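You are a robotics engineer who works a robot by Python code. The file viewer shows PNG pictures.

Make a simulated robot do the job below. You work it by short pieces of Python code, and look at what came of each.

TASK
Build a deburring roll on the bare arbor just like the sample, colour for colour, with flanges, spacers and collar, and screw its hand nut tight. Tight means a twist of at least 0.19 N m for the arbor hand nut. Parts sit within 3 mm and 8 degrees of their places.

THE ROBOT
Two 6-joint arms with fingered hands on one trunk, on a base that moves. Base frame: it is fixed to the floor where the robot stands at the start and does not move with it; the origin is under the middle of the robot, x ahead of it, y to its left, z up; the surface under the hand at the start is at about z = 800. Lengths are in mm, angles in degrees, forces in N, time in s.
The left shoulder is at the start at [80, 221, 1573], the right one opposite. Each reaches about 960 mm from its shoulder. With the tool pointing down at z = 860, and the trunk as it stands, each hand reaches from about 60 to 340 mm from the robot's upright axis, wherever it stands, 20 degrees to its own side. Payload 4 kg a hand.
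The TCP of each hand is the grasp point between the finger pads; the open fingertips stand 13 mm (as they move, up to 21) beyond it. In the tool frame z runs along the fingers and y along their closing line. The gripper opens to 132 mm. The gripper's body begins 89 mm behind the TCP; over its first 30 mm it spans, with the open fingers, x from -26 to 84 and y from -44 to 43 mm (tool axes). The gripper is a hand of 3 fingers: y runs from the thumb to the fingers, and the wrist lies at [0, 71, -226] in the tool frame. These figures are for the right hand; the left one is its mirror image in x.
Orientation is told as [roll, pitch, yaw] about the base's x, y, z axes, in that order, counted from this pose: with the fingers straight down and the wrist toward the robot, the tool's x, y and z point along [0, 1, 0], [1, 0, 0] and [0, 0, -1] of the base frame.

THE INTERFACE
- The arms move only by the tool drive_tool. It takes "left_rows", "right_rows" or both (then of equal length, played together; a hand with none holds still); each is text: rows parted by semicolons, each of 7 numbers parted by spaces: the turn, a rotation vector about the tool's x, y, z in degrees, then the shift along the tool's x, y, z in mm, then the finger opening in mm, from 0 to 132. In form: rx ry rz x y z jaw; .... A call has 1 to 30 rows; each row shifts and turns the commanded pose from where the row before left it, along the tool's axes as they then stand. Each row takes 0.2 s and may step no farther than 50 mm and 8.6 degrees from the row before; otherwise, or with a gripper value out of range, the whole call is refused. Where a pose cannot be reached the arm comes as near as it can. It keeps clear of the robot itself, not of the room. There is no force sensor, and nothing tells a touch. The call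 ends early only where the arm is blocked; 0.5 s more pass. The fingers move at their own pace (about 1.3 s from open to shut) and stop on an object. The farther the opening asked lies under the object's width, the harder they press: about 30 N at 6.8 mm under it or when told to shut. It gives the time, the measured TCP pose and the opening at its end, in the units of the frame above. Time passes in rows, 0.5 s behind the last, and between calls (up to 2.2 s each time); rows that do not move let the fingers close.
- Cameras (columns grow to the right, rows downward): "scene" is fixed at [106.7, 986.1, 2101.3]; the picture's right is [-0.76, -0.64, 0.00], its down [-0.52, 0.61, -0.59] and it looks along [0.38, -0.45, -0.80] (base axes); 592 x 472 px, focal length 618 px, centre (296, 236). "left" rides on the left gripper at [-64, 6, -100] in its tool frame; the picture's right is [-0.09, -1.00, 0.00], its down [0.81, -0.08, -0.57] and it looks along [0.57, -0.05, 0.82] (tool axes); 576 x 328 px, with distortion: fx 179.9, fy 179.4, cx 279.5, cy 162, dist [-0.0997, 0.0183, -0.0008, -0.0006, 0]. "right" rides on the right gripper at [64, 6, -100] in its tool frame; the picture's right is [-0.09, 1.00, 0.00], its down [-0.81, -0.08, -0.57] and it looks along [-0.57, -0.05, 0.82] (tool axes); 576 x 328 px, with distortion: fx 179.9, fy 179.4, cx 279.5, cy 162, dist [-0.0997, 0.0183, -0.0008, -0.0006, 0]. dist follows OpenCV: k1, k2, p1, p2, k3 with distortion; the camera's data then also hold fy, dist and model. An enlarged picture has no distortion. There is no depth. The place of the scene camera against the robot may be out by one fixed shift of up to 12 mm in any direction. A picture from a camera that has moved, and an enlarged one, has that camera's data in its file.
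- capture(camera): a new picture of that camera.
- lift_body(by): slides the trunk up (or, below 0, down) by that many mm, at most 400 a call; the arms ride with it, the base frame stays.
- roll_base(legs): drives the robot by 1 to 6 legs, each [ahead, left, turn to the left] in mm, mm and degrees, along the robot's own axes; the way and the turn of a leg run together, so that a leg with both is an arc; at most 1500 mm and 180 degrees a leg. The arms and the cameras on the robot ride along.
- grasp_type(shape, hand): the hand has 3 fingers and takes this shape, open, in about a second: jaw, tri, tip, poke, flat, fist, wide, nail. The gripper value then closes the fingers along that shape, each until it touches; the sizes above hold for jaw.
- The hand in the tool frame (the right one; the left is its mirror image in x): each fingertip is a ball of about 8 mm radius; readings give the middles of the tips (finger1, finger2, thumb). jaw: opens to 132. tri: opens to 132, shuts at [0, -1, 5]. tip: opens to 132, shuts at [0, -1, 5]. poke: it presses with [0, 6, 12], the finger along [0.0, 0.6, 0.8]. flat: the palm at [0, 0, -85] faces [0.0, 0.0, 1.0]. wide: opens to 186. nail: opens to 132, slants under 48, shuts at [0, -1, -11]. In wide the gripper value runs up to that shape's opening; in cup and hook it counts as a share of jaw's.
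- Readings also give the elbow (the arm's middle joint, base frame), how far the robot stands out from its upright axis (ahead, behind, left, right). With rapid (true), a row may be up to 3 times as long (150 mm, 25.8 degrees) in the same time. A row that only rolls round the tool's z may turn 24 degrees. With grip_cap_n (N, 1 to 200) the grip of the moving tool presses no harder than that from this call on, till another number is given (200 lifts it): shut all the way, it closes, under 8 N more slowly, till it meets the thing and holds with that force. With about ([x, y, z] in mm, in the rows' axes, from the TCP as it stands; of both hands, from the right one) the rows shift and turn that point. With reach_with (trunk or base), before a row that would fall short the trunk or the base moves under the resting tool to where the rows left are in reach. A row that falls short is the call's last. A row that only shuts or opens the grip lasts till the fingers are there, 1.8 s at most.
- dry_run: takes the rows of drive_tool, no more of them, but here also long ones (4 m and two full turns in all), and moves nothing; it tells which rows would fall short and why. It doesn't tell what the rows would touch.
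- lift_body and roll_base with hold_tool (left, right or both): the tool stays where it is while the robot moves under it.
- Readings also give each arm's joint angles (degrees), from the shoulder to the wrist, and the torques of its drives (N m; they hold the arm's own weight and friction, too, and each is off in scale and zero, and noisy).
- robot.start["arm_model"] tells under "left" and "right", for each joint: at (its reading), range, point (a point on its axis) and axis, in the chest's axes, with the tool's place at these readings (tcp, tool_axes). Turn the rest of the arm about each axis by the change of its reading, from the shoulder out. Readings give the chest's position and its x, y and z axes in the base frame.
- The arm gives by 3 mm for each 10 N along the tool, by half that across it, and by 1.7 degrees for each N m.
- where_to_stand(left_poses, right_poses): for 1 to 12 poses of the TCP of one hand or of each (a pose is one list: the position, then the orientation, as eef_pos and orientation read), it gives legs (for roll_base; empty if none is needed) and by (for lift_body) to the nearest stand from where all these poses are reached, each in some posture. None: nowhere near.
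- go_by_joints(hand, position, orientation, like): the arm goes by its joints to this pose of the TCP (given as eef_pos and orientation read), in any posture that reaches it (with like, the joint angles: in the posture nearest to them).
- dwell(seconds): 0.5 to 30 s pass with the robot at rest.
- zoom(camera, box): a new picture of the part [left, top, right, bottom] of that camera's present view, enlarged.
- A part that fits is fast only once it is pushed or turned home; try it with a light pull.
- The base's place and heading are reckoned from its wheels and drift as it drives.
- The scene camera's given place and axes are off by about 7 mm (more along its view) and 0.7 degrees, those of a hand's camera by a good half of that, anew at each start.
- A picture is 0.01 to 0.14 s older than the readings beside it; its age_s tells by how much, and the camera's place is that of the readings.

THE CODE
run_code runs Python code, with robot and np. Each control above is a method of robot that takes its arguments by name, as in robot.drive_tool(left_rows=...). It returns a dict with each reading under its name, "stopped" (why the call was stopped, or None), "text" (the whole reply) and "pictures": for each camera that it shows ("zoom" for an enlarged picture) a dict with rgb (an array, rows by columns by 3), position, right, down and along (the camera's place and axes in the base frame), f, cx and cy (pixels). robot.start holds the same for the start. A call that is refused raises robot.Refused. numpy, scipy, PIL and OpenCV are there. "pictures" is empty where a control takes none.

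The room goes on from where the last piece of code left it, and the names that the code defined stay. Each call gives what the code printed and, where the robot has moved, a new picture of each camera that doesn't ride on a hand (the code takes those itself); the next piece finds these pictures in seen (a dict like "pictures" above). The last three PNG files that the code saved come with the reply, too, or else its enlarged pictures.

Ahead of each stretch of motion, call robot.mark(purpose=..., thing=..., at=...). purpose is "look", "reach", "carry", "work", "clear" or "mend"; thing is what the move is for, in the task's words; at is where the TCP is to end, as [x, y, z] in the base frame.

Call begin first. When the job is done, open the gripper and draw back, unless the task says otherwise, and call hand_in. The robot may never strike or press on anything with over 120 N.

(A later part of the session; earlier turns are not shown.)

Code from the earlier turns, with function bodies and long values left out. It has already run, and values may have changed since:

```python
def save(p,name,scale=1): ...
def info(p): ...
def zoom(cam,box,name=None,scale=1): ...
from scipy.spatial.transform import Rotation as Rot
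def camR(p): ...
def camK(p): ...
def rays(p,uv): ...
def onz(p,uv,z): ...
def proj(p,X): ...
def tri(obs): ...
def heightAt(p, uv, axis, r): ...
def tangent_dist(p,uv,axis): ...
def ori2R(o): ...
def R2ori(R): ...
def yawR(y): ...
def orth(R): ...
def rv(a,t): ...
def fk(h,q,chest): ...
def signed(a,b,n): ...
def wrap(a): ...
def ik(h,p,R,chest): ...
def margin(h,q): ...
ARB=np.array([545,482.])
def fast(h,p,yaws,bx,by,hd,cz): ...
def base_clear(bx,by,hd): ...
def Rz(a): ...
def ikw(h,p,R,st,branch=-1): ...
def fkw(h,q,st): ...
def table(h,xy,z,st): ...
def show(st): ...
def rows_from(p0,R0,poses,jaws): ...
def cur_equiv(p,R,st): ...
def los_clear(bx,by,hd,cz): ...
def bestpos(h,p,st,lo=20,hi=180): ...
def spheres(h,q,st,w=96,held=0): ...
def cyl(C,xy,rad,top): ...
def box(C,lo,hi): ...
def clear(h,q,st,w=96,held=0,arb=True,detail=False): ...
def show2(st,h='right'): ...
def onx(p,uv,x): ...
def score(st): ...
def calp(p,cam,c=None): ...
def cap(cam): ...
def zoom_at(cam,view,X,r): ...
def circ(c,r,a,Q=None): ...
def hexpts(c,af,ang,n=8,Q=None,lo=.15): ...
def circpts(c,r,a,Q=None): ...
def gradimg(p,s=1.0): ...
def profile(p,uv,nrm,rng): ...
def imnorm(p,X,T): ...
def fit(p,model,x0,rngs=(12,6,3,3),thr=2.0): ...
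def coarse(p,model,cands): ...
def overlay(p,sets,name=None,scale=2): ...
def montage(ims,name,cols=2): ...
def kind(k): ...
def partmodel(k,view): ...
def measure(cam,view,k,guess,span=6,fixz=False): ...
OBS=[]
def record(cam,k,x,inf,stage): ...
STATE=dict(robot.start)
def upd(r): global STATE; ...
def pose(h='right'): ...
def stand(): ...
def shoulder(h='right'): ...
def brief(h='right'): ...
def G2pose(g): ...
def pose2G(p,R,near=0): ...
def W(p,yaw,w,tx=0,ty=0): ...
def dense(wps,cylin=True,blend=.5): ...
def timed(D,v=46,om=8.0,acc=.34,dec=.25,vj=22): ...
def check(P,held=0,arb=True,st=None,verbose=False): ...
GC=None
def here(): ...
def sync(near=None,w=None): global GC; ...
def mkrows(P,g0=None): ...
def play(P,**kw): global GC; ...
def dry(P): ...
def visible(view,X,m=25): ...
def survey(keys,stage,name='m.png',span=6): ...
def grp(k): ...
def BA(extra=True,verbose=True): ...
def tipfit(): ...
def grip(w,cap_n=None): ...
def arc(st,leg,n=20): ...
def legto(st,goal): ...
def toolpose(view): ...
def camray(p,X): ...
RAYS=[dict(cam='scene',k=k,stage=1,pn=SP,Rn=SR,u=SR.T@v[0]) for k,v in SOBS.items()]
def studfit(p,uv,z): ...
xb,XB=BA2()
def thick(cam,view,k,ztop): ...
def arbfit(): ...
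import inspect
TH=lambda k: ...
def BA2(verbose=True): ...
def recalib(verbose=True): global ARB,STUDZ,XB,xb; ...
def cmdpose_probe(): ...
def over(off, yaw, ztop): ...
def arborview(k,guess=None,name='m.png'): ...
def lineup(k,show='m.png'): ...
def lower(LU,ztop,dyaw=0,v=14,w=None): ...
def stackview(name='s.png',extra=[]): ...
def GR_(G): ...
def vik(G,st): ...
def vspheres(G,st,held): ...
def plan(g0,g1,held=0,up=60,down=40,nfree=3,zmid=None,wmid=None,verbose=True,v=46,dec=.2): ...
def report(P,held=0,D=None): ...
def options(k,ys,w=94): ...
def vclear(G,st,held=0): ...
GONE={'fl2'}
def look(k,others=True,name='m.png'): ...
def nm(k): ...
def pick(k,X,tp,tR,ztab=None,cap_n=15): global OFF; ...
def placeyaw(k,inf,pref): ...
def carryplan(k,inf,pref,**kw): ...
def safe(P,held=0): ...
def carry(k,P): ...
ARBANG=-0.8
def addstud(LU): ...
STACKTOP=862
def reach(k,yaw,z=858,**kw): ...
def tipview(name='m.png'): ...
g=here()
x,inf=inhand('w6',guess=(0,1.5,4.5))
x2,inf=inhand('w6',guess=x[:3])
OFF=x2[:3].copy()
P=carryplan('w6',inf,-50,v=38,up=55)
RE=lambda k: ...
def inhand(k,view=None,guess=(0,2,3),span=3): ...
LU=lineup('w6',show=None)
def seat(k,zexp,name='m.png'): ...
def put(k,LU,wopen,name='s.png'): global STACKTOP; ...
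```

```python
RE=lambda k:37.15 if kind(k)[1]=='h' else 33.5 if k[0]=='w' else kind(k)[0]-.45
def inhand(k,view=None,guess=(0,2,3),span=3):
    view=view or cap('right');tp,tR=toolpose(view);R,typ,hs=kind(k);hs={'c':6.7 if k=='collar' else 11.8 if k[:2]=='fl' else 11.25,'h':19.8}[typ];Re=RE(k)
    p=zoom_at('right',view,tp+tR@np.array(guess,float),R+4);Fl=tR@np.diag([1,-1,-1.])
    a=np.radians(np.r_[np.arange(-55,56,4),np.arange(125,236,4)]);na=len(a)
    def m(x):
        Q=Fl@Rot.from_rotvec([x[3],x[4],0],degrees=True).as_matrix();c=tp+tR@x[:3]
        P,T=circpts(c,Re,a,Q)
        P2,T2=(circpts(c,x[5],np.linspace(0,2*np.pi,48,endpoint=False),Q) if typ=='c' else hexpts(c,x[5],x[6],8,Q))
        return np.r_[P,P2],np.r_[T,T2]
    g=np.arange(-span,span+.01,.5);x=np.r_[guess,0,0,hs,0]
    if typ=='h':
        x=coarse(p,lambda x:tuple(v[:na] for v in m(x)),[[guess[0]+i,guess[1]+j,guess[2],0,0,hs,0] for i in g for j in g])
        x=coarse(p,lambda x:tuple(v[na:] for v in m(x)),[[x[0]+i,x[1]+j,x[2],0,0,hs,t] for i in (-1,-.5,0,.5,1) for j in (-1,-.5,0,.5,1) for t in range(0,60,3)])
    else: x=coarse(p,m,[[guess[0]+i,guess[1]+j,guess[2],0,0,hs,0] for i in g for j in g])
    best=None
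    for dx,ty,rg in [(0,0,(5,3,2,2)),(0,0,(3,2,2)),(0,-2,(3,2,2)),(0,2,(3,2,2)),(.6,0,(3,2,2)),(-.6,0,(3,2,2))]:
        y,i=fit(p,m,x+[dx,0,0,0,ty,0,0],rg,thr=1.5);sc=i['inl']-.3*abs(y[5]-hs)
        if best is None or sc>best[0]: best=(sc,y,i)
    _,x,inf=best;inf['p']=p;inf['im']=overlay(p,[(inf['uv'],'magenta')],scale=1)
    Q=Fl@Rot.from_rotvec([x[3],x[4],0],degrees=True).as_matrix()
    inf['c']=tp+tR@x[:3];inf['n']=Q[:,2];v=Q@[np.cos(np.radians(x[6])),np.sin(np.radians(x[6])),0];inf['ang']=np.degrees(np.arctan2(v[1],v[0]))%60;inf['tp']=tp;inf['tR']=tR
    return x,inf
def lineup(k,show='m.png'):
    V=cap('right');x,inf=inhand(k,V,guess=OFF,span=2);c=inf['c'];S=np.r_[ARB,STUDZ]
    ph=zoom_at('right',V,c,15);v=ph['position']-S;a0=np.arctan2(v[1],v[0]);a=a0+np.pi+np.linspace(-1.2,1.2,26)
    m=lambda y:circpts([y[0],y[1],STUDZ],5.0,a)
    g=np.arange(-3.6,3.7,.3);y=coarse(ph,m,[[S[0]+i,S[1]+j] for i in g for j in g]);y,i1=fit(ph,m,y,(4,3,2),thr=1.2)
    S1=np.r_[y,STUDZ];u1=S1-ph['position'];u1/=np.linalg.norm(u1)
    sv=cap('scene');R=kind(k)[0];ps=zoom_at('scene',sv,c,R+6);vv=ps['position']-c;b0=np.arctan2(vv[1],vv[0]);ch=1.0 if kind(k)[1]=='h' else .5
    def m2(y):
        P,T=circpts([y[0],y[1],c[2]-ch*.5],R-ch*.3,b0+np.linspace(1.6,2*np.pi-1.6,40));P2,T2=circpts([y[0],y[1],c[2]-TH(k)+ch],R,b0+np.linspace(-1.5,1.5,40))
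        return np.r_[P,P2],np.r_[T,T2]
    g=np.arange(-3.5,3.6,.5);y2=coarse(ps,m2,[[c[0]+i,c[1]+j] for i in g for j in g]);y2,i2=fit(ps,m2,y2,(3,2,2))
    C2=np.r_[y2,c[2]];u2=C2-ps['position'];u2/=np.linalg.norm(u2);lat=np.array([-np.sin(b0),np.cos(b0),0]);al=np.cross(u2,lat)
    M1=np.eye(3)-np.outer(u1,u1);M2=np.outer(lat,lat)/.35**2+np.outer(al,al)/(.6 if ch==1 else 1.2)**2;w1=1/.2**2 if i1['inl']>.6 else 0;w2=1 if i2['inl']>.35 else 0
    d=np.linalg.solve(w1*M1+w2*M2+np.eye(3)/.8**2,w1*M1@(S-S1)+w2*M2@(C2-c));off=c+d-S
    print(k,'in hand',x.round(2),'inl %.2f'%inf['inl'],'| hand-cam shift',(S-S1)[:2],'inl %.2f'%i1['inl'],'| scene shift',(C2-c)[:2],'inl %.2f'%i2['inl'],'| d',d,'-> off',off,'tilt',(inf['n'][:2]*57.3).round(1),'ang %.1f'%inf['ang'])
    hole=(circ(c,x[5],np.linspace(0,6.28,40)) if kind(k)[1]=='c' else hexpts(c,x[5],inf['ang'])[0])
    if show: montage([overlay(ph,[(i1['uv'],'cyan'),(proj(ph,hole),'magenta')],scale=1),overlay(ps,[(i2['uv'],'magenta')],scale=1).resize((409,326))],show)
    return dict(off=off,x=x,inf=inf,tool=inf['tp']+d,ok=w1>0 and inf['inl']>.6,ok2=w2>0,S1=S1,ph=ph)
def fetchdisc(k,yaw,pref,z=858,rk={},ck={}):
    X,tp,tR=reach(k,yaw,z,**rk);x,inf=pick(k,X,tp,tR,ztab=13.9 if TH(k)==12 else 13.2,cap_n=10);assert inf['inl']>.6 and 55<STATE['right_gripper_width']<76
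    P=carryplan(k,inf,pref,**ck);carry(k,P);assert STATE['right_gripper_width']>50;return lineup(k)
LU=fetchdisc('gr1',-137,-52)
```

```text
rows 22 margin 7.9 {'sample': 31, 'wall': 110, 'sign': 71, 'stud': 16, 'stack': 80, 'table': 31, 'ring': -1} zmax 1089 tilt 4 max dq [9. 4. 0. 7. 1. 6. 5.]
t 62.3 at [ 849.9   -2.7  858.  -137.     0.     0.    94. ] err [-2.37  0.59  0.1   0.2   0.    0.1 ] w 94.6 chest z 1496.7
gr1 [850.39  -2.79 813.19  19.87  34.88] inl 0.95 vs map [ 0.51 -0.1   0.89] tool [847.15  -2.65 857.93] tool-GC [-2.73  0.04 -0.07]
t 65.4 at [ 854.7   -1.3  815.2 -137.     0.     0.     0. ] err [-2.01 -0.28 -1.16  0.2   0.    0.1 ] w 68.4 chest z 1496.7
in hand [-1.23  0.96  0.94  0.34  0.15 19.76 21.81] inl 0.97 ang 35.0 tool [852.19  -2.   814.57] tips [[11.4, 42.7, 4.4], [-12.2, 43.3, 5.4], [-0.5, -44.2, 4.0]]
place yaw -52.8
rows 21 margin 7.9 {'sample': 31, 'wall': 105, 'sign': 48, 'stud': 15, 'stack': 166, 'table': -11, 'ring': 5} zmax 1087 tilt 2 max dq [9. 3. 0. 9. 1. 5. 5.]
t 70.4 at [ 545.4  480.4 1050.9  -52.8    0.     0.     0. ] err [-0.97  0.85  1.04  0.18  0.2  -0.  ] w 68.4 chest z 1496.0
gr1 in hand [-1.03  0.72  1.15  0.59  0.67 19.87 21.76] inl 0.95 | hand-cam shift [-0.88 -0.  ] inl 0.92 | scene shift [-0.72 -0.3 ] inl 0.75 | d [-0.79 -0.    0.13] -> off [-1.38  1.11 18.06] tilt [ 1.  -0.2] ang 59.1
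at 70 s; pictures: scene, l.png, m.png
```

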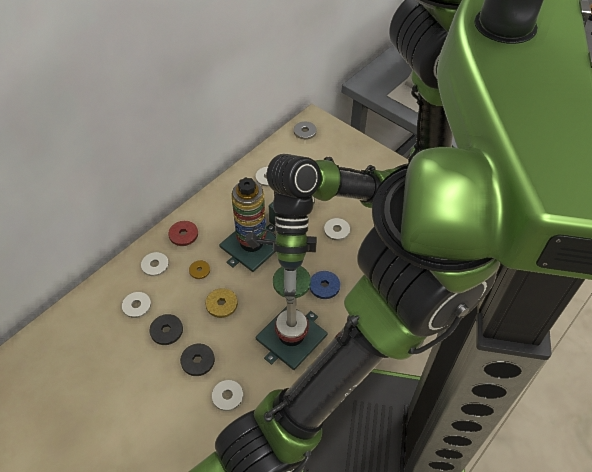

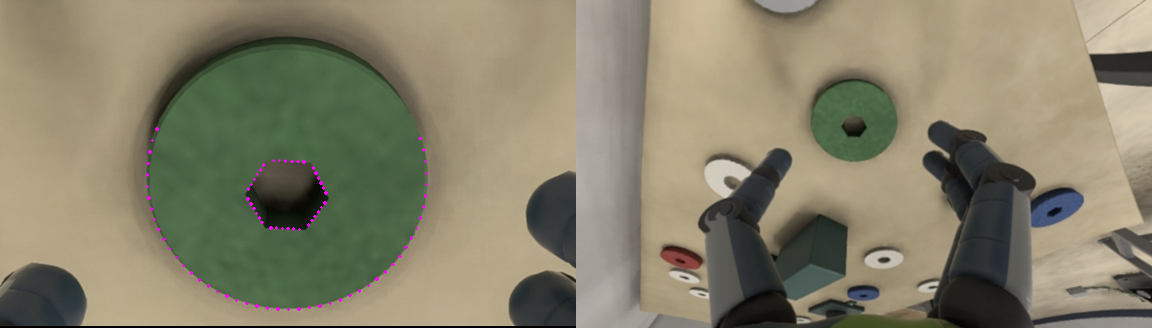

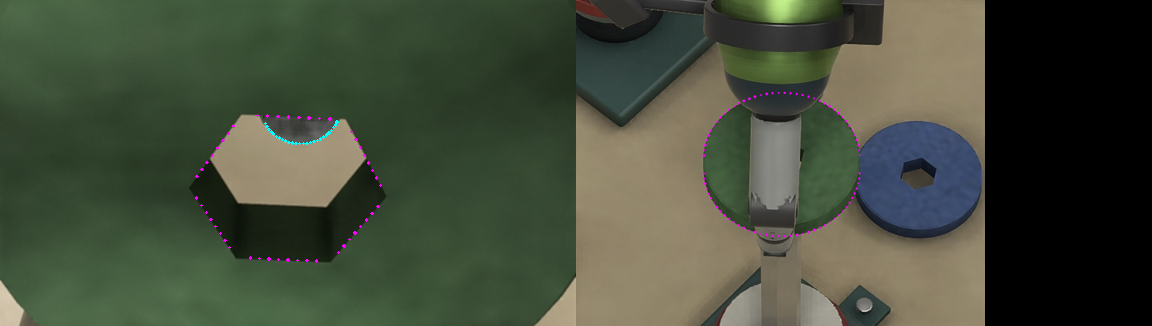

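```python
def carryplan(k,inf,pref,**kw):
    y=placeyaw(k,inf,pref);g1=W(over(OFF,y,STUDZ+TH(k)+(4.2 if TH(k)==12 else 5.5)),y,0);print('place yaw %.1f'%y)
    return plan(here(),g1,held=kind(k)[0],**{**dict(up=70,down=14,zmid=1065,dec=.17),**kw})
def pickthin(k,X,tp,tR,cap_n=5,press=.3):
    global OFF
    d=X[:3]-(tp+tR@np.array([0,1.2,12.7-TH(k)-press]));g=here();a=g.copy();a[:3]+=d*[1,1,.45];a[4]=-.8;b=g.copy();b[:3]+=d;b[4]=-.8;b[6]=2*kind(k)[0]+10
    P=timed(dense([g,a,b],cylin=False),v=22,acc=.5,dec=.2);c=b.copy();c[6]=0
    robot.mark(purpose='reach',thing=nm(k),at=list(b[:3].round()))
    play(np.vstack([P,c]),grip_cap_n=cap_n)
    x,inf=inhand(k,guess=(0,1.2,4));print('on table',x,'inl %.2f'%inf['inl'],'tool',inf['tp'],'tips',STATE['right_fingertips']);OFF=x[:3].copy()
    return x,inf
def liftthin(k):
    global OFF
    g=here();robot.mark(purpose='carry',thing=nm(k),at=list((g[:3]+[0,0,17]).round()))
    play(np.array([g+[0,0,z,0,0,0,0] for z in (1,2,3,5,10,17)]))
    x,inf=inhand(k,guess=OFF);print('lifted',x,'inl %.2f'%inf['inl'],'tips',STATE['right_fingertips']);inf['im'].save('m.png')
    assert STATE['right_gripper_width']>2*kind(k)[0]-11 and inf['inl']>.6 and x[2]<5.6,'slipped';OFF=x[:3].copy();return x,inf
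put('gr1',LU,90)
X,tp,tR=reach('w4',-137);x,inf=pickthin('w4',X,tp,tR);assert x[2]<4.8;x,inf=liftthin('w4')
```

```text
rows 10 min margin 10.0 @0 min clear 103.6 @9 max dq [0. 1. 0. 2. 0. 2. 2.]
t 73.5 at [546.7 479.3 960.2 -52.7   0.    0.   90. ] err [-2.64 -0.64 -0.64  0.13  0.   -0.3 ] w 88.6 chest z 1496.0
seat gr1 top 882.0 expected 882.0 lateral 0.1 inl 0.64
rows 20 margin 7.9 {'sample': 31, 'wall': 41, 'sign': 44, 'stud': 13, 'stack': 65, 'table': 31, 'ring': -1} zmax 1087 tilt 3 max dq [9. 5. 0. 8. 2. 6. 6.]
t 78.3 at [ 919.   141.2  858.  -137.     0.     0.    86. ] err [-1.56 -1.83  1.3   0.1  -0.2  -0.1 ] w 86.7 chest z 1497.0
w4 [918.71 141.36 809.49  11.4    0.  ] inl 1.00 vs map [-0.24  0.13  1.16] tool [917.28 139.79 858.03] tool-GC [-1.68 -1.43  0.03]
t 81.4 at [ 921.3  143.6  813.9 -137.    -0.8    0.     0. ] err [-1.69 -0.51  0.05  0.    0.1   0.1 ] w 60.8 chest z 1497.0
on table [ 1.3  -0.28  4.1   0.85  0.26 11.23  0.  ] inl 0.94 tool [920.22 142.96 815.29] tips [[11.4, 37.7, 4.5], [-12.2, 37.2, 5.3], [0.6, -40.9, 4.1]]
t 83.1 at [ 921.3  143.6  830.9 -137.    -0.8    0.     0. ] err [-1.99  0.29 -2.25  0.2  -0.3   0.  ] w 59.9 chest z 1497.0
lifted [ 1.47  0.21  4.45  0.85 -0.11 11.2   0.  ] inl 0.85 tips [[12.9, 37.1, 6.1], [-12.0, 36.7, 6.6], [-0.6, -40.2, 4.0]]
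at 83 s; pictures: scene, s.png, l.png, m.png
```

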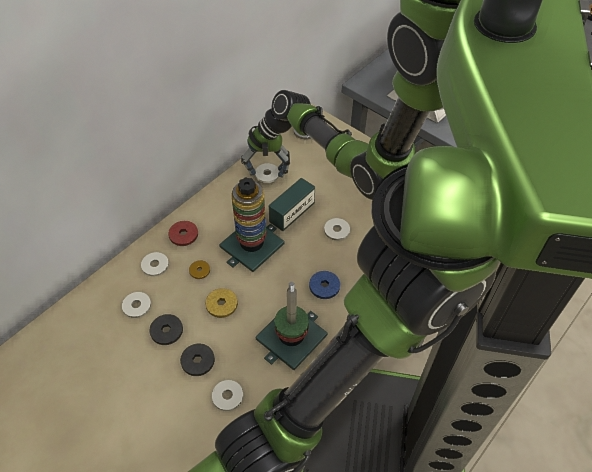

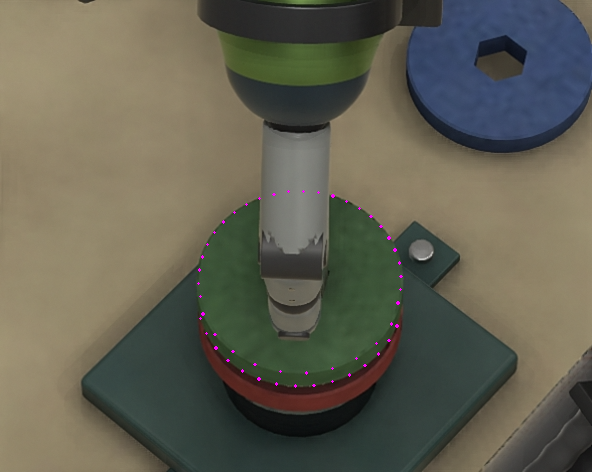

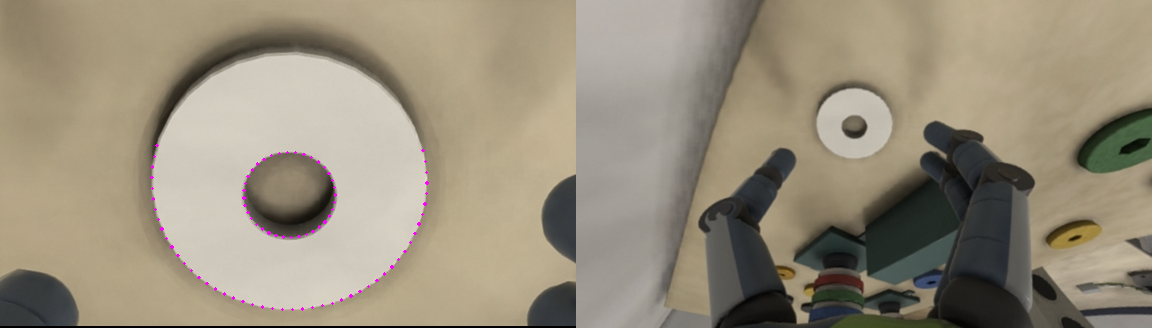

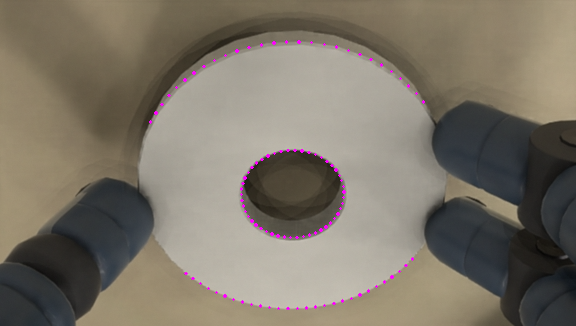

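```python
def carrythin(k,pref,**kw):
    global OFF
    x2,inf=inhand(k,guess=OFF);print('again',x2,'inl %.2f'%inf['inl']);assert inf['inl']>.6 and x2[2]-OFF[2]<.6;OFF=x2[:3].copy()
    P=carryplan(k,inf,pref,**{**dict(v=40,up=55),**kw});carry(k,P);assert STATE['right_gripper_width']>2*kind(k)[0]-14,'lost';return lineup(k)
LU=carrythin('w4',-52)
```

```text
again [ 1.39  0.23  4.61  0.88 -0.01 11.21  0.  ] inl 0.86
place yaw -52.0
rows 21 margin 7.9 {'sample': 31, 'wall': 37, 'sign': 45, 'stud': 14, 'stack': 154, 'table': 3, 'ring': 6} zmax 1088 tilt 1 max dq [8. 2. 0. 8. 1. 6. 3.]
t 88.4 at [ 543.7  478.3 1050.5  -52.     0.     0.     0. ] err [-2.13 -1.06 -0.22 -0.1  -0.2  -0.  ] w 0.0 chest z 1497.3
Traceback (most recent call last):
  File "code55", line 6, in <module>
    LU=carrythin('w4',-52)
  File "code55", line 5, in carrythin
    P=carryplan(k,inf,pref,**{**dict(v=40,up=55),**kw});carry(k,P);assert STATE['right_gripper_width']>2*kind(k)[0]-14,'lost';return lineup(k)
                                                                          ^^^^^^^^^^^^^^^^^^^^^^^^^^^^^^^^^^^^^^^^^^^^
AssertionError: lost
at 88 s; pictures: scene, 262_zoom.png
```

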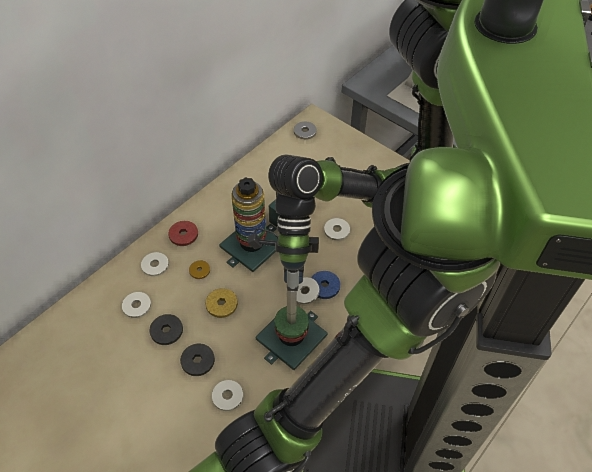

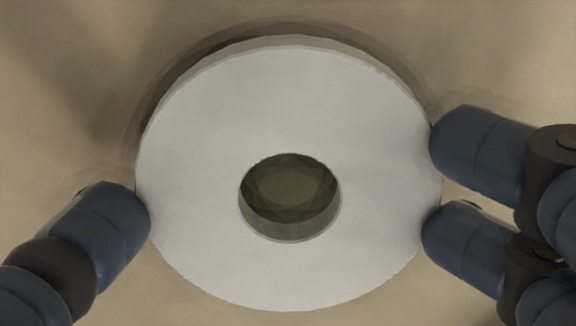

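```python
GONE.discard('w4')
for o in OBS+RAYS:
    if o['k']=='w4': o['k']='w44'
GONE.add('w44')
ZS=zoom('scene',[275,258,355,322],'z.png',2)
V=cap('right');ph=zoom_at('right',V,[590,350,810],80);save(ph,'v.png',2)
```

```text
at 88 s; pictures: z.png, v.png
```

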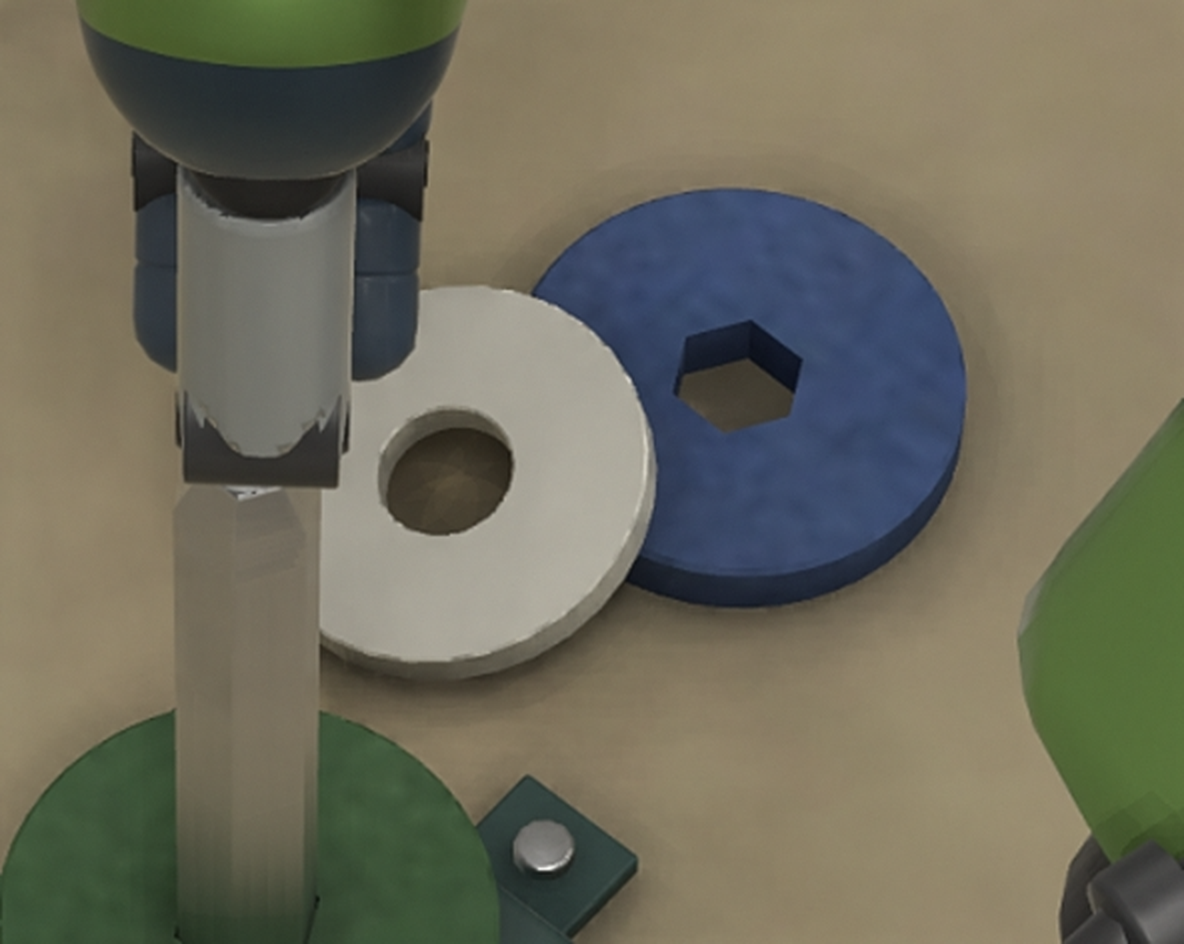

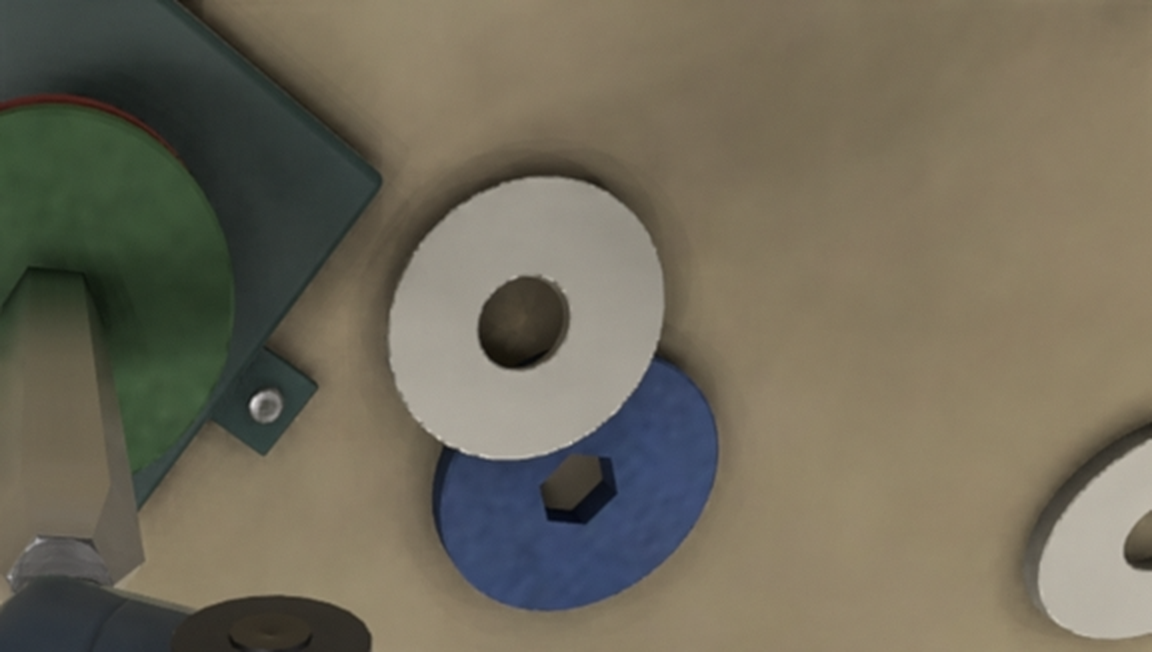

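```python
ZSc=calp(ZS,'scene')
def tiltmodel(x):
    Q=Rot.from_rotvec([x[3],x[4],0],degrees=True).as_matrix();a=np.linspace(0,2*np.pi,60,endpoint=False)
    P,T=circpts(x[:3],33.6,a,Q);P2,T2=circpts(x[:3],11.3,a[::2],Q);return np.r_[P,P2],np.r_[T,T2]
c0,_=tri([(ph,(523/2,322/2)),(ZSc,(445/2,470/2))]);print(c0,_)
x=coarse(ph,tiltmodel,[[*c0,i,j] for i in range(-20,21,2) for j in range(-20,21,2)]);x,i1=fit(ph,tiltmodel,x,(6,3,2));print(x,i1['inl'])
x2,i2=fit(ZSc,tiltmodel,np.r_[c0,x[3:]],(6,3,2));print(x2,i2['inl'])
montage([overlay(ph,[(i1['uv'],'magenta')],scale=1),overlay(ZSc,[(i2['uv'],'magenta')],scale=1)],'m.png')
xb2,infb=measure('scene',cap('scene'),'bl2',XB['bl2'],4,fixz=True);print('blue',xb2,XB['bl2'])
tl=(x[3:]+x2[3:])/2;Qs=Rot.from_rotvec([*tl,0],degrees=True).as_matrix();NS=Qs[:,2];print('normal',NS,np.degrees(np.arccos(NS[2])),np.degrees(np.arctan2(NS[1],NS[0])))
def tiltedG(c,n,yaw,off,w,frac=1):
    ax_=np.cross([0,0,1],n);ang=np.arcsin(np.linalg.norm(ax_));R=Rot.from_rotvec(ax_/np.linalg.norm(ax_)*ang*frac).as_matrix()@yawR(yaw)
    return np.r_[pose2G(c-R@np.array(off,float),R,yaw),w]
for yw in (-25,-35,-45,-55,-65):
    g=tiltedG(c0,NS,yw,(0,1,1),82);g2=tiltedG(c0,NS,yw,(0,1,45),82);q,mg,c=vclear(np.array([g,g2]),stand());p,R=G2pose(g)
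    tips=np.array([[12,49,5],[-12,49,5],[0,-50,4],[12,38,5],[-12,38,5],[0,-40,4]])@R.T+p
    print(yw,g.round(1),mg.round(),{k:v.min().round() for k,v in c.items()},'tip z-9.3',(tips[:,2]-809.3).round(1),'to blue',(np.linalg.norm(tips[:,:2]-xb2[:2],axis=1)-46).round())
```

```text
[598.43 366.07 813.45] [np.float64(0.47911806800990236), np.float64(0.4791180680099831)]
[598.23 368.68 819.5  -13.05   7.05] 0.9666666666666667
[592.85 372.57 827.37 -13.11   6.51] 0.7222222222222222
blue [573.07 320.1  812.33  19.61  -4.18] [573.3  319.99 812.33]
normal [0.12 0.23 0.97] 14.729747884992827 62.58565536841594
-25 [597.6 366.7 814.4 -25.    0.6 -14.7  82. ] [6. 1.] {'sample': np.float64(24.0), 'wall': np.float64(278.0), 'sign': np.float64(120.0), 'stud': np.float64(49.0), 'stack': np.float64(22.0), 'table': np.float64(-16.0), 'ring': np.float64(43.0)} tip z-9.3 [-3.3  2.8  1.8 -3.2  2.9  1.7] to blue [35. 19. 24. 29. 11. 18.]
-35 [597.7 366.9 814.4 -35.   -1.9 -14.6  82. ] [12.  6.] {'sample': np.float64(27.0), 'wall': np.float64(284.0), 'sign': np.float64(122.0), 'stud': np.float64(40.0), 'stack': np.float64(13.0), 'table': np.float64(-14.0), 'ring': np.float64(42.0)} tip z-9.3 [-1.1  4.9 -0.5 -1.5  4.6 -0.1] to blue [30. 12. 30. 24.  5. 23.]
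-45 [597.8 367.  814.3 -45.   -4.5 -14.   82. ] [18. 12.] {'sample': np.float64(33.0), 'wall': np.float64(292.0), 'sign': np.float64(120.0), 'stud': np.float64(34.0), 'stack': np.float64(7.0), 'table': np.float64(-16.0), 'ring': np.float64(42.0)} tip z-9.3 [ 1.1  6.9 -2.7  0.2  6.  -1.9] to blue [24.  5. 36. 20. -2. 28.]
-55 [598.  367.1 814.3 -55.   -6.8 -13.1  82. ] [24. 18.] {'sample': np.float64(41.0), 'wall': np.float64(301.0), 'sign': np.float64(121.0), 'stud': np.float64(32.0), 'stack': np.float64(5.0), 'table': np.float64(-18.0), 'ring': np.float64(42.0)} tip z-9.3 [ 3.2  8.6 -4.8  1.9  7.3 -3.6] to blue [18. -3. 41. 14. -8. 32.]
-65 [598.1 367.2 814.3 -65.   -9.  -11.7  82. ] [31. 25.] {'sample': np.float64(51.0), 'wall': np.float64(312.0), 'sign': np.float64(124.0), 'stud': np.float64(33.0), 'stack': np.float64(6.0), 'table': np.float64(-20.0), 'ring': np.float64(42.0)} tip z-9.3 [ 5.3 10.1 -6.7  3.6  8.4 -5.1] to blue [ 11. -11.  45.   8. -15.  36.]
at 88 s; pictures: m.png
```

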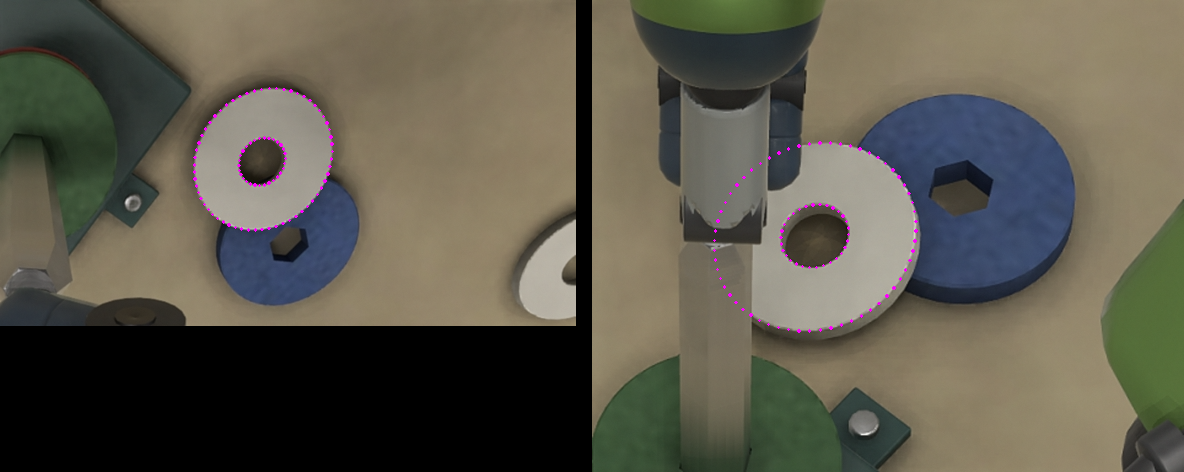

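```python
cS=onz(ph,proj(ph,x[:3]),816.5);print(cS,'tab',onz(ph,np.array([(316,384),(263,453),(262,348)])/2,804))
g1=tiltedG(cS,NS,-31,(0,.5,30),80);g1[:2]=cS[:2]+[3,1]
P=plan(here(),g1,up=22,down=50,zmid=980);print(P.round());q,mg,c=vclear(P,stand());print(mg.round(),c['stack'].round(),c['stud'].round())
t=robot.dry_run(right_rows=mkrows(P))['text'].split('\n')[0];print(t)
```

```text
[598.24 367.35 816.5 ] tab [[556.01 398.29 804.  ]
 [533.04 398.4  804.  ]
 [555.43 416.8  804.  ]]
rows 15 margin 3.6 {'sample': 36, 'wall': 283, 'sign': 119, 'stud': 4, 'stack': 19, 'table': 16, 'ring': 0} zmax 1063 tilt 6 max dq [6. 5. 0. 7. 3. 8. 7.]
[[ 546.  477. 1058.  -52.   -0.   -0.    2.]
 [ 558.  468. 1063.  -54.    0.   -1.   13.]
 [ 574.  453. 1061.  -57.    0.   -1.   30.]
 [ 589.  433. 1055.  -60.    0.   -3.   50.]
 [ 594.  412. 1045.  -61.    1.   -4.   71.]
 [ 571.  396. 1015.  -57.    2.   -7.   80.]
 [ 552.  388.  977.  -55.    0.   -8.   80.]
 [ 539.  381.  937.  -54.   -2.   -9.   80.]
 [ 532.  374.  895.  -52.   -5.  -10.   80.]
 [ 543.  370.  865.  -46.   -6.  -12.   80.]
 [ 564.  371.  868.  -40.   -5.  -13.   80.]
 [ 583.  370.  871.  -35.   -3.  -14.   80.]
 [ 597.  369.  863.  -32.   -1.  -15.   80.]
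 [ 601.  368.  851.  -31.   -1.  -15.   80.]
 [ 601.  368.  846.  -31.   -1.  -15.   80.]]
[ 9.  8.  8.  8.  7.  9. 13. 19. 23. 21. 13.  7.  4.  4.  5.] [162. 166. 165. 159. 150. 121.  83.  48.  33.  24.  20.  21.  24.  25.  25.] [11. 16. 17. 23. 26. 16. 24. 37. 31. 28. 32. 42. 50. 52. 52.]
every row is in reach
at 88 s; pictures: scene
```

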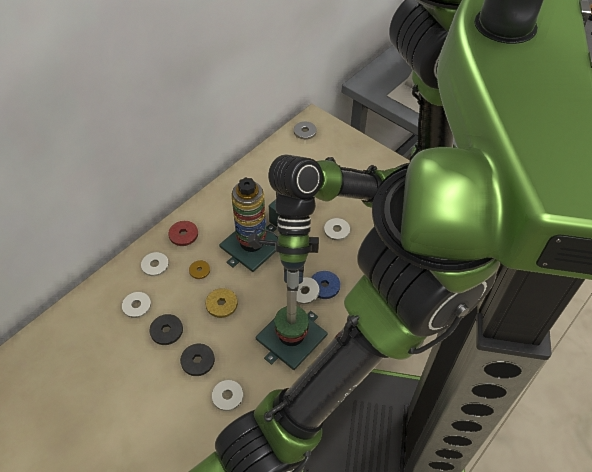

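```python
g=here();a=g.copy();a[2]+=12;a[:2]+=[8,-14];a[6]=8
b=W([600,368,1045],-62,72,-3,-3);c=W([601,366,900],-50,80,-5,-10)
P=timed(dense([g,a,b,c,g1],cylin=False),dec=.2);q,mg,cl=vclear(P,stand());print(P.round());print(mg.round(),cl['stack'].round(),cl['stud'].round(),cl['sample'].min())
t=robot.dry_run(right_rows=mkrows(P))['text'].split('\n')[0];print(t);assert t.startswith('every row') and mg.min()>2 and cl['stack'].min()>12 and cl['stud'].min()>6
robot.mark(purpose='mend',thing='spacer',at=[598,367,818]);play(P)
V=cap('right');ph=zoom_at('right',V,cS,42)
x=coarse(ph,tiltmodel,[[cS[0]+i,cS[1]+j,cS[2],*tl] for i in np.arange(-4,4,.5) for j in np.arange(-4,4,.5)]);x,i1=fit(ph,tiltmodel,x,(5,3,2));tp,tR=toolpose(V);print(x,i1['inl'],'in tool',tR.T@(x[:3]-tp))
montage([overlay(ph,[(i1['uv'],'magenta')],scale=1),overlay(V,[],scale=1)],'m.png')
```

```text
[[ 547.  472. 1056.  -52.    0.    0.    4.]
 [ 557.  454. 1059.  -53.   -0.   -0.   15.]
 [ 571.  426. 1055.  -56.   -1.   -1.   34.]
 [ 587.  393. 1044.  -59.   -2.   -2.   55.]
 [ 598.  371. 1008.  -58.   -3.   -5.   72.]
 [ 601.  367.  963.  -55.   -4.   -7.   77.]
 [ 601.  367.  918.  -50.   -4.   -9.   79.]
 [ 601.  367.  883.  -43.   -4.  -12.   80.]
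 [ 601.  367.  866.  -38.   -2.  -13.   80.]
 [ 601.  368.  855.  -34.   -2.  -14.   80.]
 [ 601.  368.  848.  -32.   -1.  -14.   80.]
 [ 601.  368.  846.  -31.   -1.  -15.   80.]]
[ 9.  7.  5.  6.  6.  8. 10.  9.  7.  6.  5.  5.] [160. 163. 159. 148. 116.  75.  42.  25.  22.  23.  24.  25.] [ 9. 13. 25. 38. 43. 43. 43. 46. 48. 50. 51. 52.] 36.694762640030916
every row is in reach
t 91.3 at [601.2 368.4 845.5 -31.   -0.9 -14.7  80. ] err [-2.94 -1.25 -2.51  0.2   0.11 -0.1 ] w 80.7 chest z 1497.3
[598.18 369.38 819.22 -13.27   6.43] 0.7777777777777778 in tool [ 8.25 -1.21 23.75]
at 91 s; pictures: scene, m.png
```

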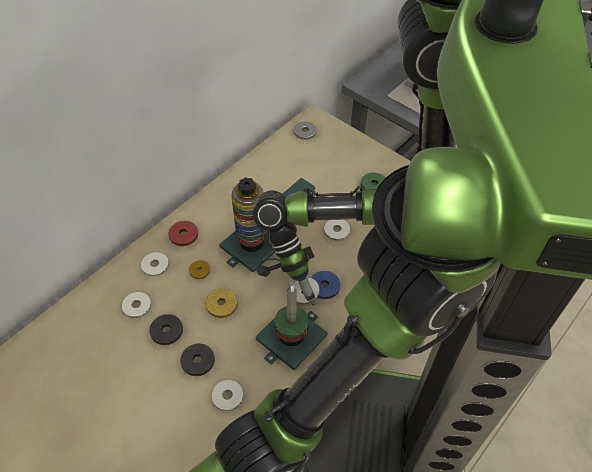

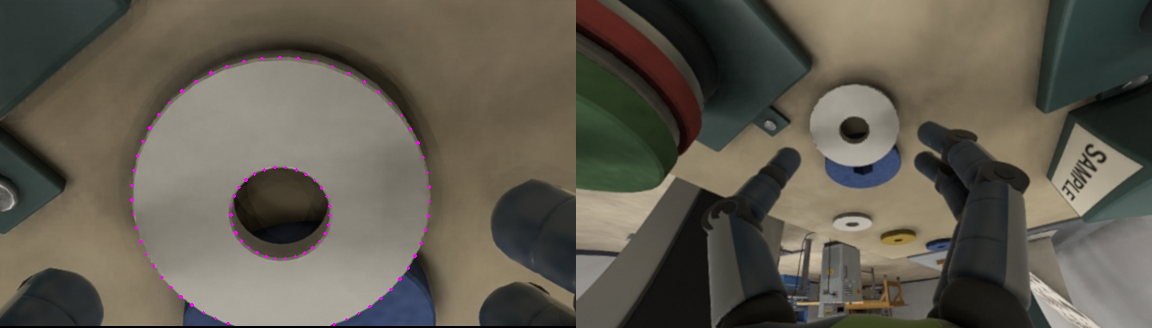

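```python
d=tR@(tR.T@(x[:3]-tp)-[.8,.3,.8]);g=here();a=g.copy();a[:3]+=d*[1,1,.45];b=g.copy();b[:3]+=d;b[6]=76
P=timed(dense([g,a,b],cylin=False),v=16,acc=.5,dec=.2);c=b.copy();c[6]=0
play(np.vstack([P,c]),grip_cap_n=5)
x,inf=inhand('w4',guess=(.8,.3,1.2));OFF=x[:3].copy();print(x,inf['inl'],inf['tp'],STATE['right_fingertips']);inf['im'].save('m.png')
```

```text
t 94.0 at [600.9 370.1 821.4 -31.   -0.9 -14.7   0. ] err [-2.2  -1.02 -0.7   0.19  0.11 -0.3 ] w 61.4 chest z 1497.3
[ 0.76  0.8   1.66  0.05 -0.27 11.19  0.  ] 0.7403846153846154 [599.83 369.58 819.94] [[11.7, 38.4, 5.0], [-13.0, 39.6, 5.7], [0.4, -40.2, 4.7]]
at 94 s; pictures: scene, m.png
```

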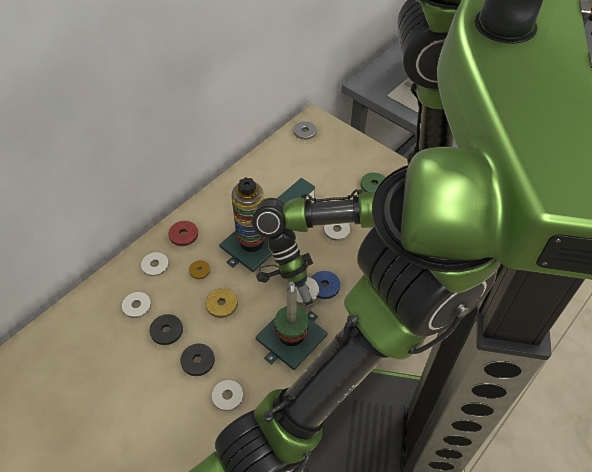

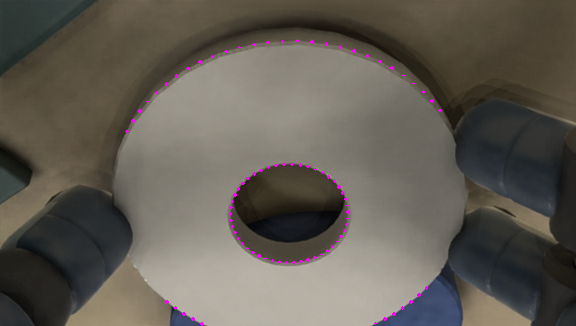

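```python
g=here();a=g.copy();a[2]+=35;e=W(over(OFF,-52,STUDZ+8+5.5),-52,0);e[:3]+=[1.5,.7,.3]
e1=e.copy();e1[2]+=14;e1[:2]+=[2,-4]
P=timed(dense([g,a,W([601,366,905],-50,0,-5,-10),W([596,378,1058],-62,0,-3,-2),e1,e],cylin=False),v=42,dec=.17);q,mg,cl=vclear(P,stand(),34);print(mg.round(),cl['stack'].round(),cl['stud'].round(),cl['sample'].min())
t=robot.dry_run(right_rows=mkrows(P))['text'].split('\n')[0];assert t.startswith('every row') and mg.min()>2 and cl['stack'].min()>12 and cl['stud'].min()>6
robot.mark(purpose='carry',thing='spacer',at=list(e[:3].round()));play(P);GONE.add('w4');LU=lineup('w4')
```

```text
[ 7.  5.  6.  9.  9.  7.  6.  5.  5.  7.  8. 10. 10.] [ 26.  25.  26.  39.  61.  95. 130. 156. 163. 164. 162. 156. 152.] [53. 52. 50. 47. 44. 40. 38. 32. 14. 14. 15. 15. 13.] 29.28820541086816
t 97.0 at [ 545.4  479.8 1047.9  -52.     0.     0.     0. ] err [-2.18 -0.11  0.62 -0.2  -0.1  -0.1 ] w 61.2 chest z 1497.3
w4 in hand [ 0.94  0.8   1.81  0.46 -0.17 11.2   0.  ] inl 0.76 | hand-cam shift [-1.77 -1.14] inl 0.92 | scene shift [-2.26 -1.46] inl 0.71 | d [-1.84 -1.22 -0.14] -> off [-1.63  0.47 12.56] tilt [ 0.2 -0.3] ang 37.7
at 97 s; pictures: scene, m.png
```

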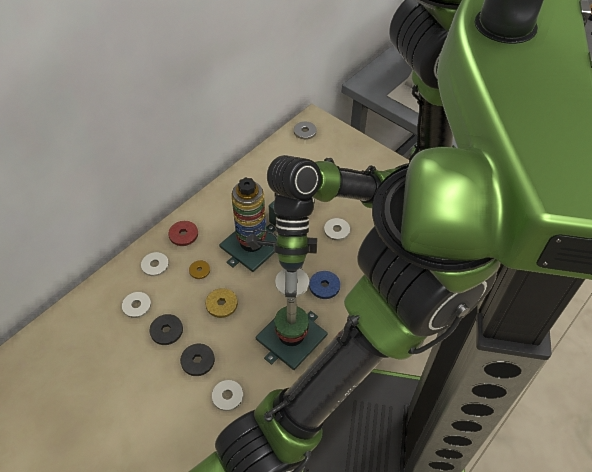

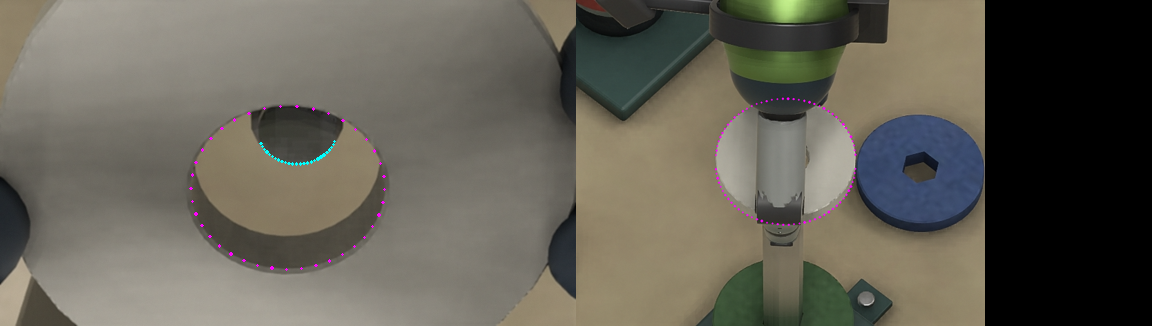

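```python
addstud(LU);P=lower(LU,959);robot.mark(purpose='carry',thing='spacer',at=list(P[-1,:3].round()))
play(P,grip_cap_n=2);print(STATE['right_fingertips'])
x,inf=inhand('w4',guess=OFF,span=1);print(x,inf['inl']);im1=inf['im']
robot.mark(purpose='clear',thing='spacer',at=list(GC[:3].round()))
grip(92);STACKTOP=890;z,im=seat('w4',890,None);montage([im1,im.resize((409,326))],'m.png')
```

```text
rows 10 min margin 10.5 @0 min clear 105.2 @9 max dq [0. 1. 0. 2. 0. 2. 2.]
t 99.3 at [547.  479.3 961.9 -52.    0.    0.    0. ] err [-0.81  0.46  0.3  -0.2   0.   -0.1 ] w 62.1 chest z 1497.3
[[11.7, 38.4, 5.0], [-13.0, 39.6, 5.7], [-0.4, -40.1, 4.4]]
[ 0.69 -0.1   1.92 -0.5   0.67 11.48  0.  ] 0.5288461538461539
t 100.5 at [547.  479.3 961.9 -52.    0.    0.   92. ] err [-0.61  0.36  0.2  -0.2   0.   -0.1 ] w 91.9 chest z 1497.3
tips [[12.1, 54.0, 4.4], [-12.0, 54.5, 5.9], [0.2, -55.0, 4.1]]
seat w4 top 889.1 expected 890.0 lateral -0.1 inl 0.73
at 101 s; pictures: scene, m.png
```

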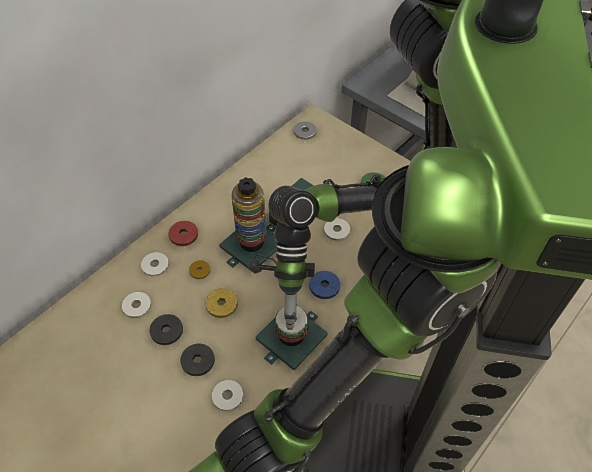

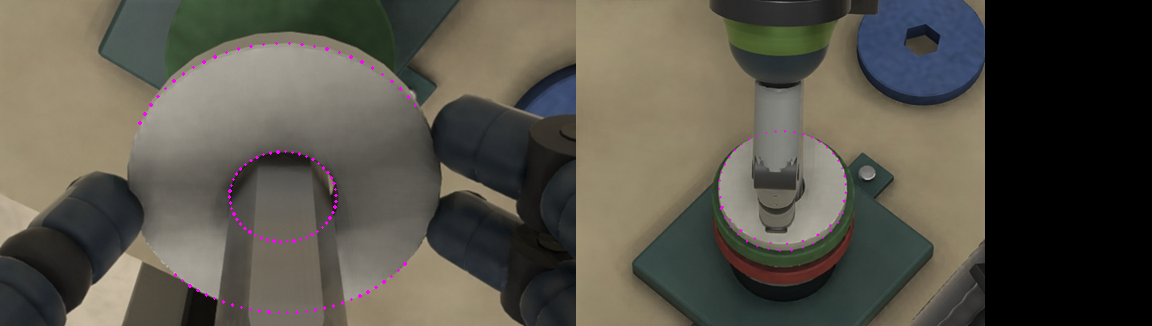

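```python
GC[:3]+=[-1.3,0,0]
XB['bl2'][:2]=xb2[:2]
LU=fetchdisc('bl2',-56,-52)
```

```text
rows 13 margin 8.0 {'sample': 95, 'wall': 330, 'sign': 129, 'stud': 15, 'stack': 56, 'table': 31, 'ring': 0} zmax 1065 tilt 1 max dq [10.  5.  0.  5.  2.  7.  9.]
t 103.5 at [573.1 320.1 858.  -56.    0.    0.   94. ] err [ 1.03 -0.2  -1.8  -0.1   0.1  -0.3 ] w 93.8 chest z 1497.5
bl2 [574.96 319.45 812.95  19.86  57.02] inl 0.92 vs map [ 1.89 -0.64  0.62] tool [574.29 319.57 857.11] tool-GC [ 1.23 -0.53 -0.89]
t 106.6 at [572.5 321.8 815.7 -56.    0.    0.    0. ] err [-1.61 -2.81  0.17 -0.1   0.1  -0.2 ] w 69.3 chest z 1497.5
in hand [ 1.52  1.81  2.62  0.43 -0.23 19.73 23.44] inl 1.00 ang 57.3 tool [571.68 321.38 815.68] tips [[11.5, 43.9, 4.4], [-12.1, 42.5, 5.4], [0.8, -42.5, 4.1]]
place yaw -54.1
rows 12 margin 8.0 {'sample': 94, 'wall': 330, 'sign': 132, 'stud': 15, 'stack': 50, 'table': -11, 'ring': 0} zmax 1063 tilt 0 max dq [6. 5. 0. 6. 2. 4. 9.]
t 109.6 at [ 542.7  479.5 1051.2  -54.1    0.     0.     0. ] err [ 0.02  0.58  1.97  0.1   0.1  -0.4 ] w 68.6 chest z 1498.0
bl2 in hand [ 1.62  1.54  2.82  0.49  0.25 19.83 23.16] inl 0.95 | hand-cam shift [-0.34  0.85] inl 0.92 | scene shift [-0.91  0.7 ] inl 0.75 | d [-0.58  0.62 -0.46] -> off [-0.55  0.32 18.28] tilt [ 0.7 -0.1] ang 59.2
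at 110 s; pictures: scene, l.png, m.png
```

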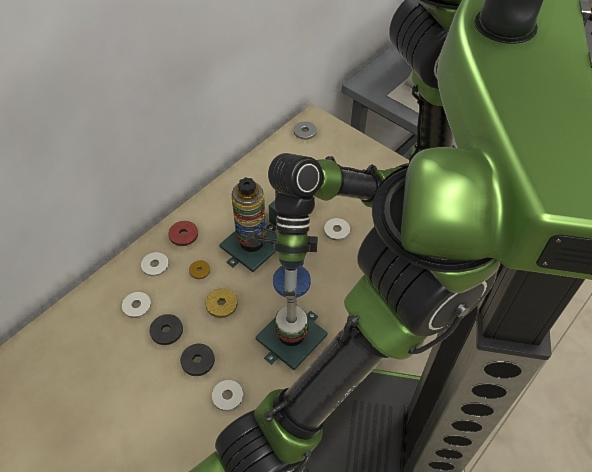

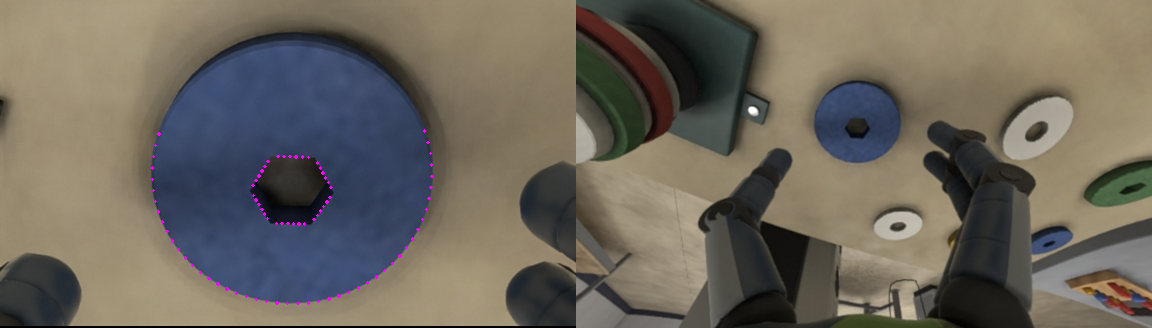

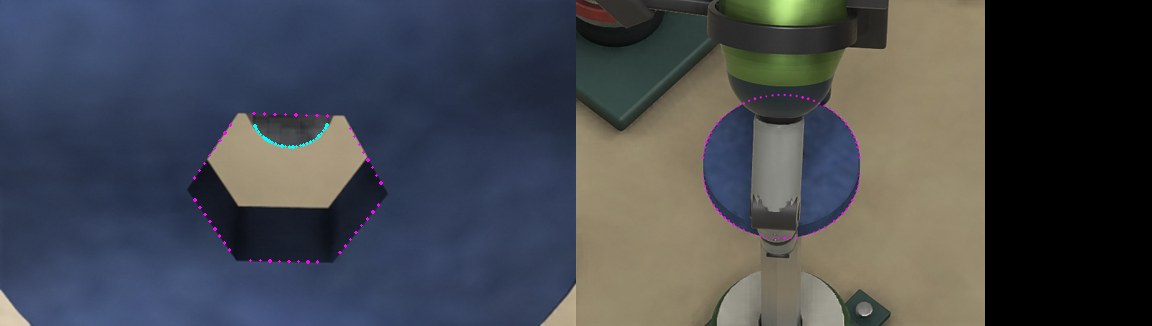

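```python
put('bl2',LU,90)
options('w3',range(-60,10,10),86)
X,tp,tR=reach('w3',-28,z=850);x,inf=pickthin('w3',X,tp,tR,cap_n=5,press=1.0);tipview()
```

```text
rows 11 min margin 9.7 @0 min clear 101.7 @10 max dq [0. 1. 0. 2. 0. 2. 1.]
t 112.9 at [543.2 479.2 958.7 -54.1   0.    0.   90. ] err [ 0.77 -2.49  1.29  0.06  0.1  -0.4 ] w 88.9 chest z 1498.0
seat bl2 top 901.7 expected 902.0 lateral 0.1 inl 0.58
w3 -60:43/9st -50:46/17st -40:40/19st -30:34/23st -20:28/30st -10:23/39st 0:18/48st
rows 13 margin 10.8 {'sample': 171, 'wall': 350, 'sign': 259, 'stud': 12, 'stack': 44, 'table': 23, 'ring': 0} zmax 1066 tilt 0 max dq [ 2.  7.  0. 10.  1.  7.  7.]
t 116.0 at [559.2 677.7 850.  -28.    0.    0.   86. ] err [-2.02 -1.5   1.3   0.1   0.2  -0.1 ] w 85.2 chest z 1497.1
w3 [560.32 677.32 809.9   11.37   0.  ] inl 0.99 vs map [ 1.1  -0.38  1.61] tool [558.5  675.89 851.23] tool-GC [-0.72 -1.81  1.23]
t 118.2 at [560.  679.7 812.4 -28.   -0.8   0.    0. ] err [ 0.4  -0.7   1.62 -0.1   0.4   0.2 ] w 64.6 chest z 1497.1
on table [-0.4   0.32  3.52  0.52  0.03 11.18  0.  ] inl 0.96 tool [561.6  678.44 813.09] tips [[12.5, 39.2, 4.4], [-12.1, 39.9, 5.3], [-0.1, -42.3, 3.7]]
at 118 s; pictures: scene, s.png, l.png, m.png
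```

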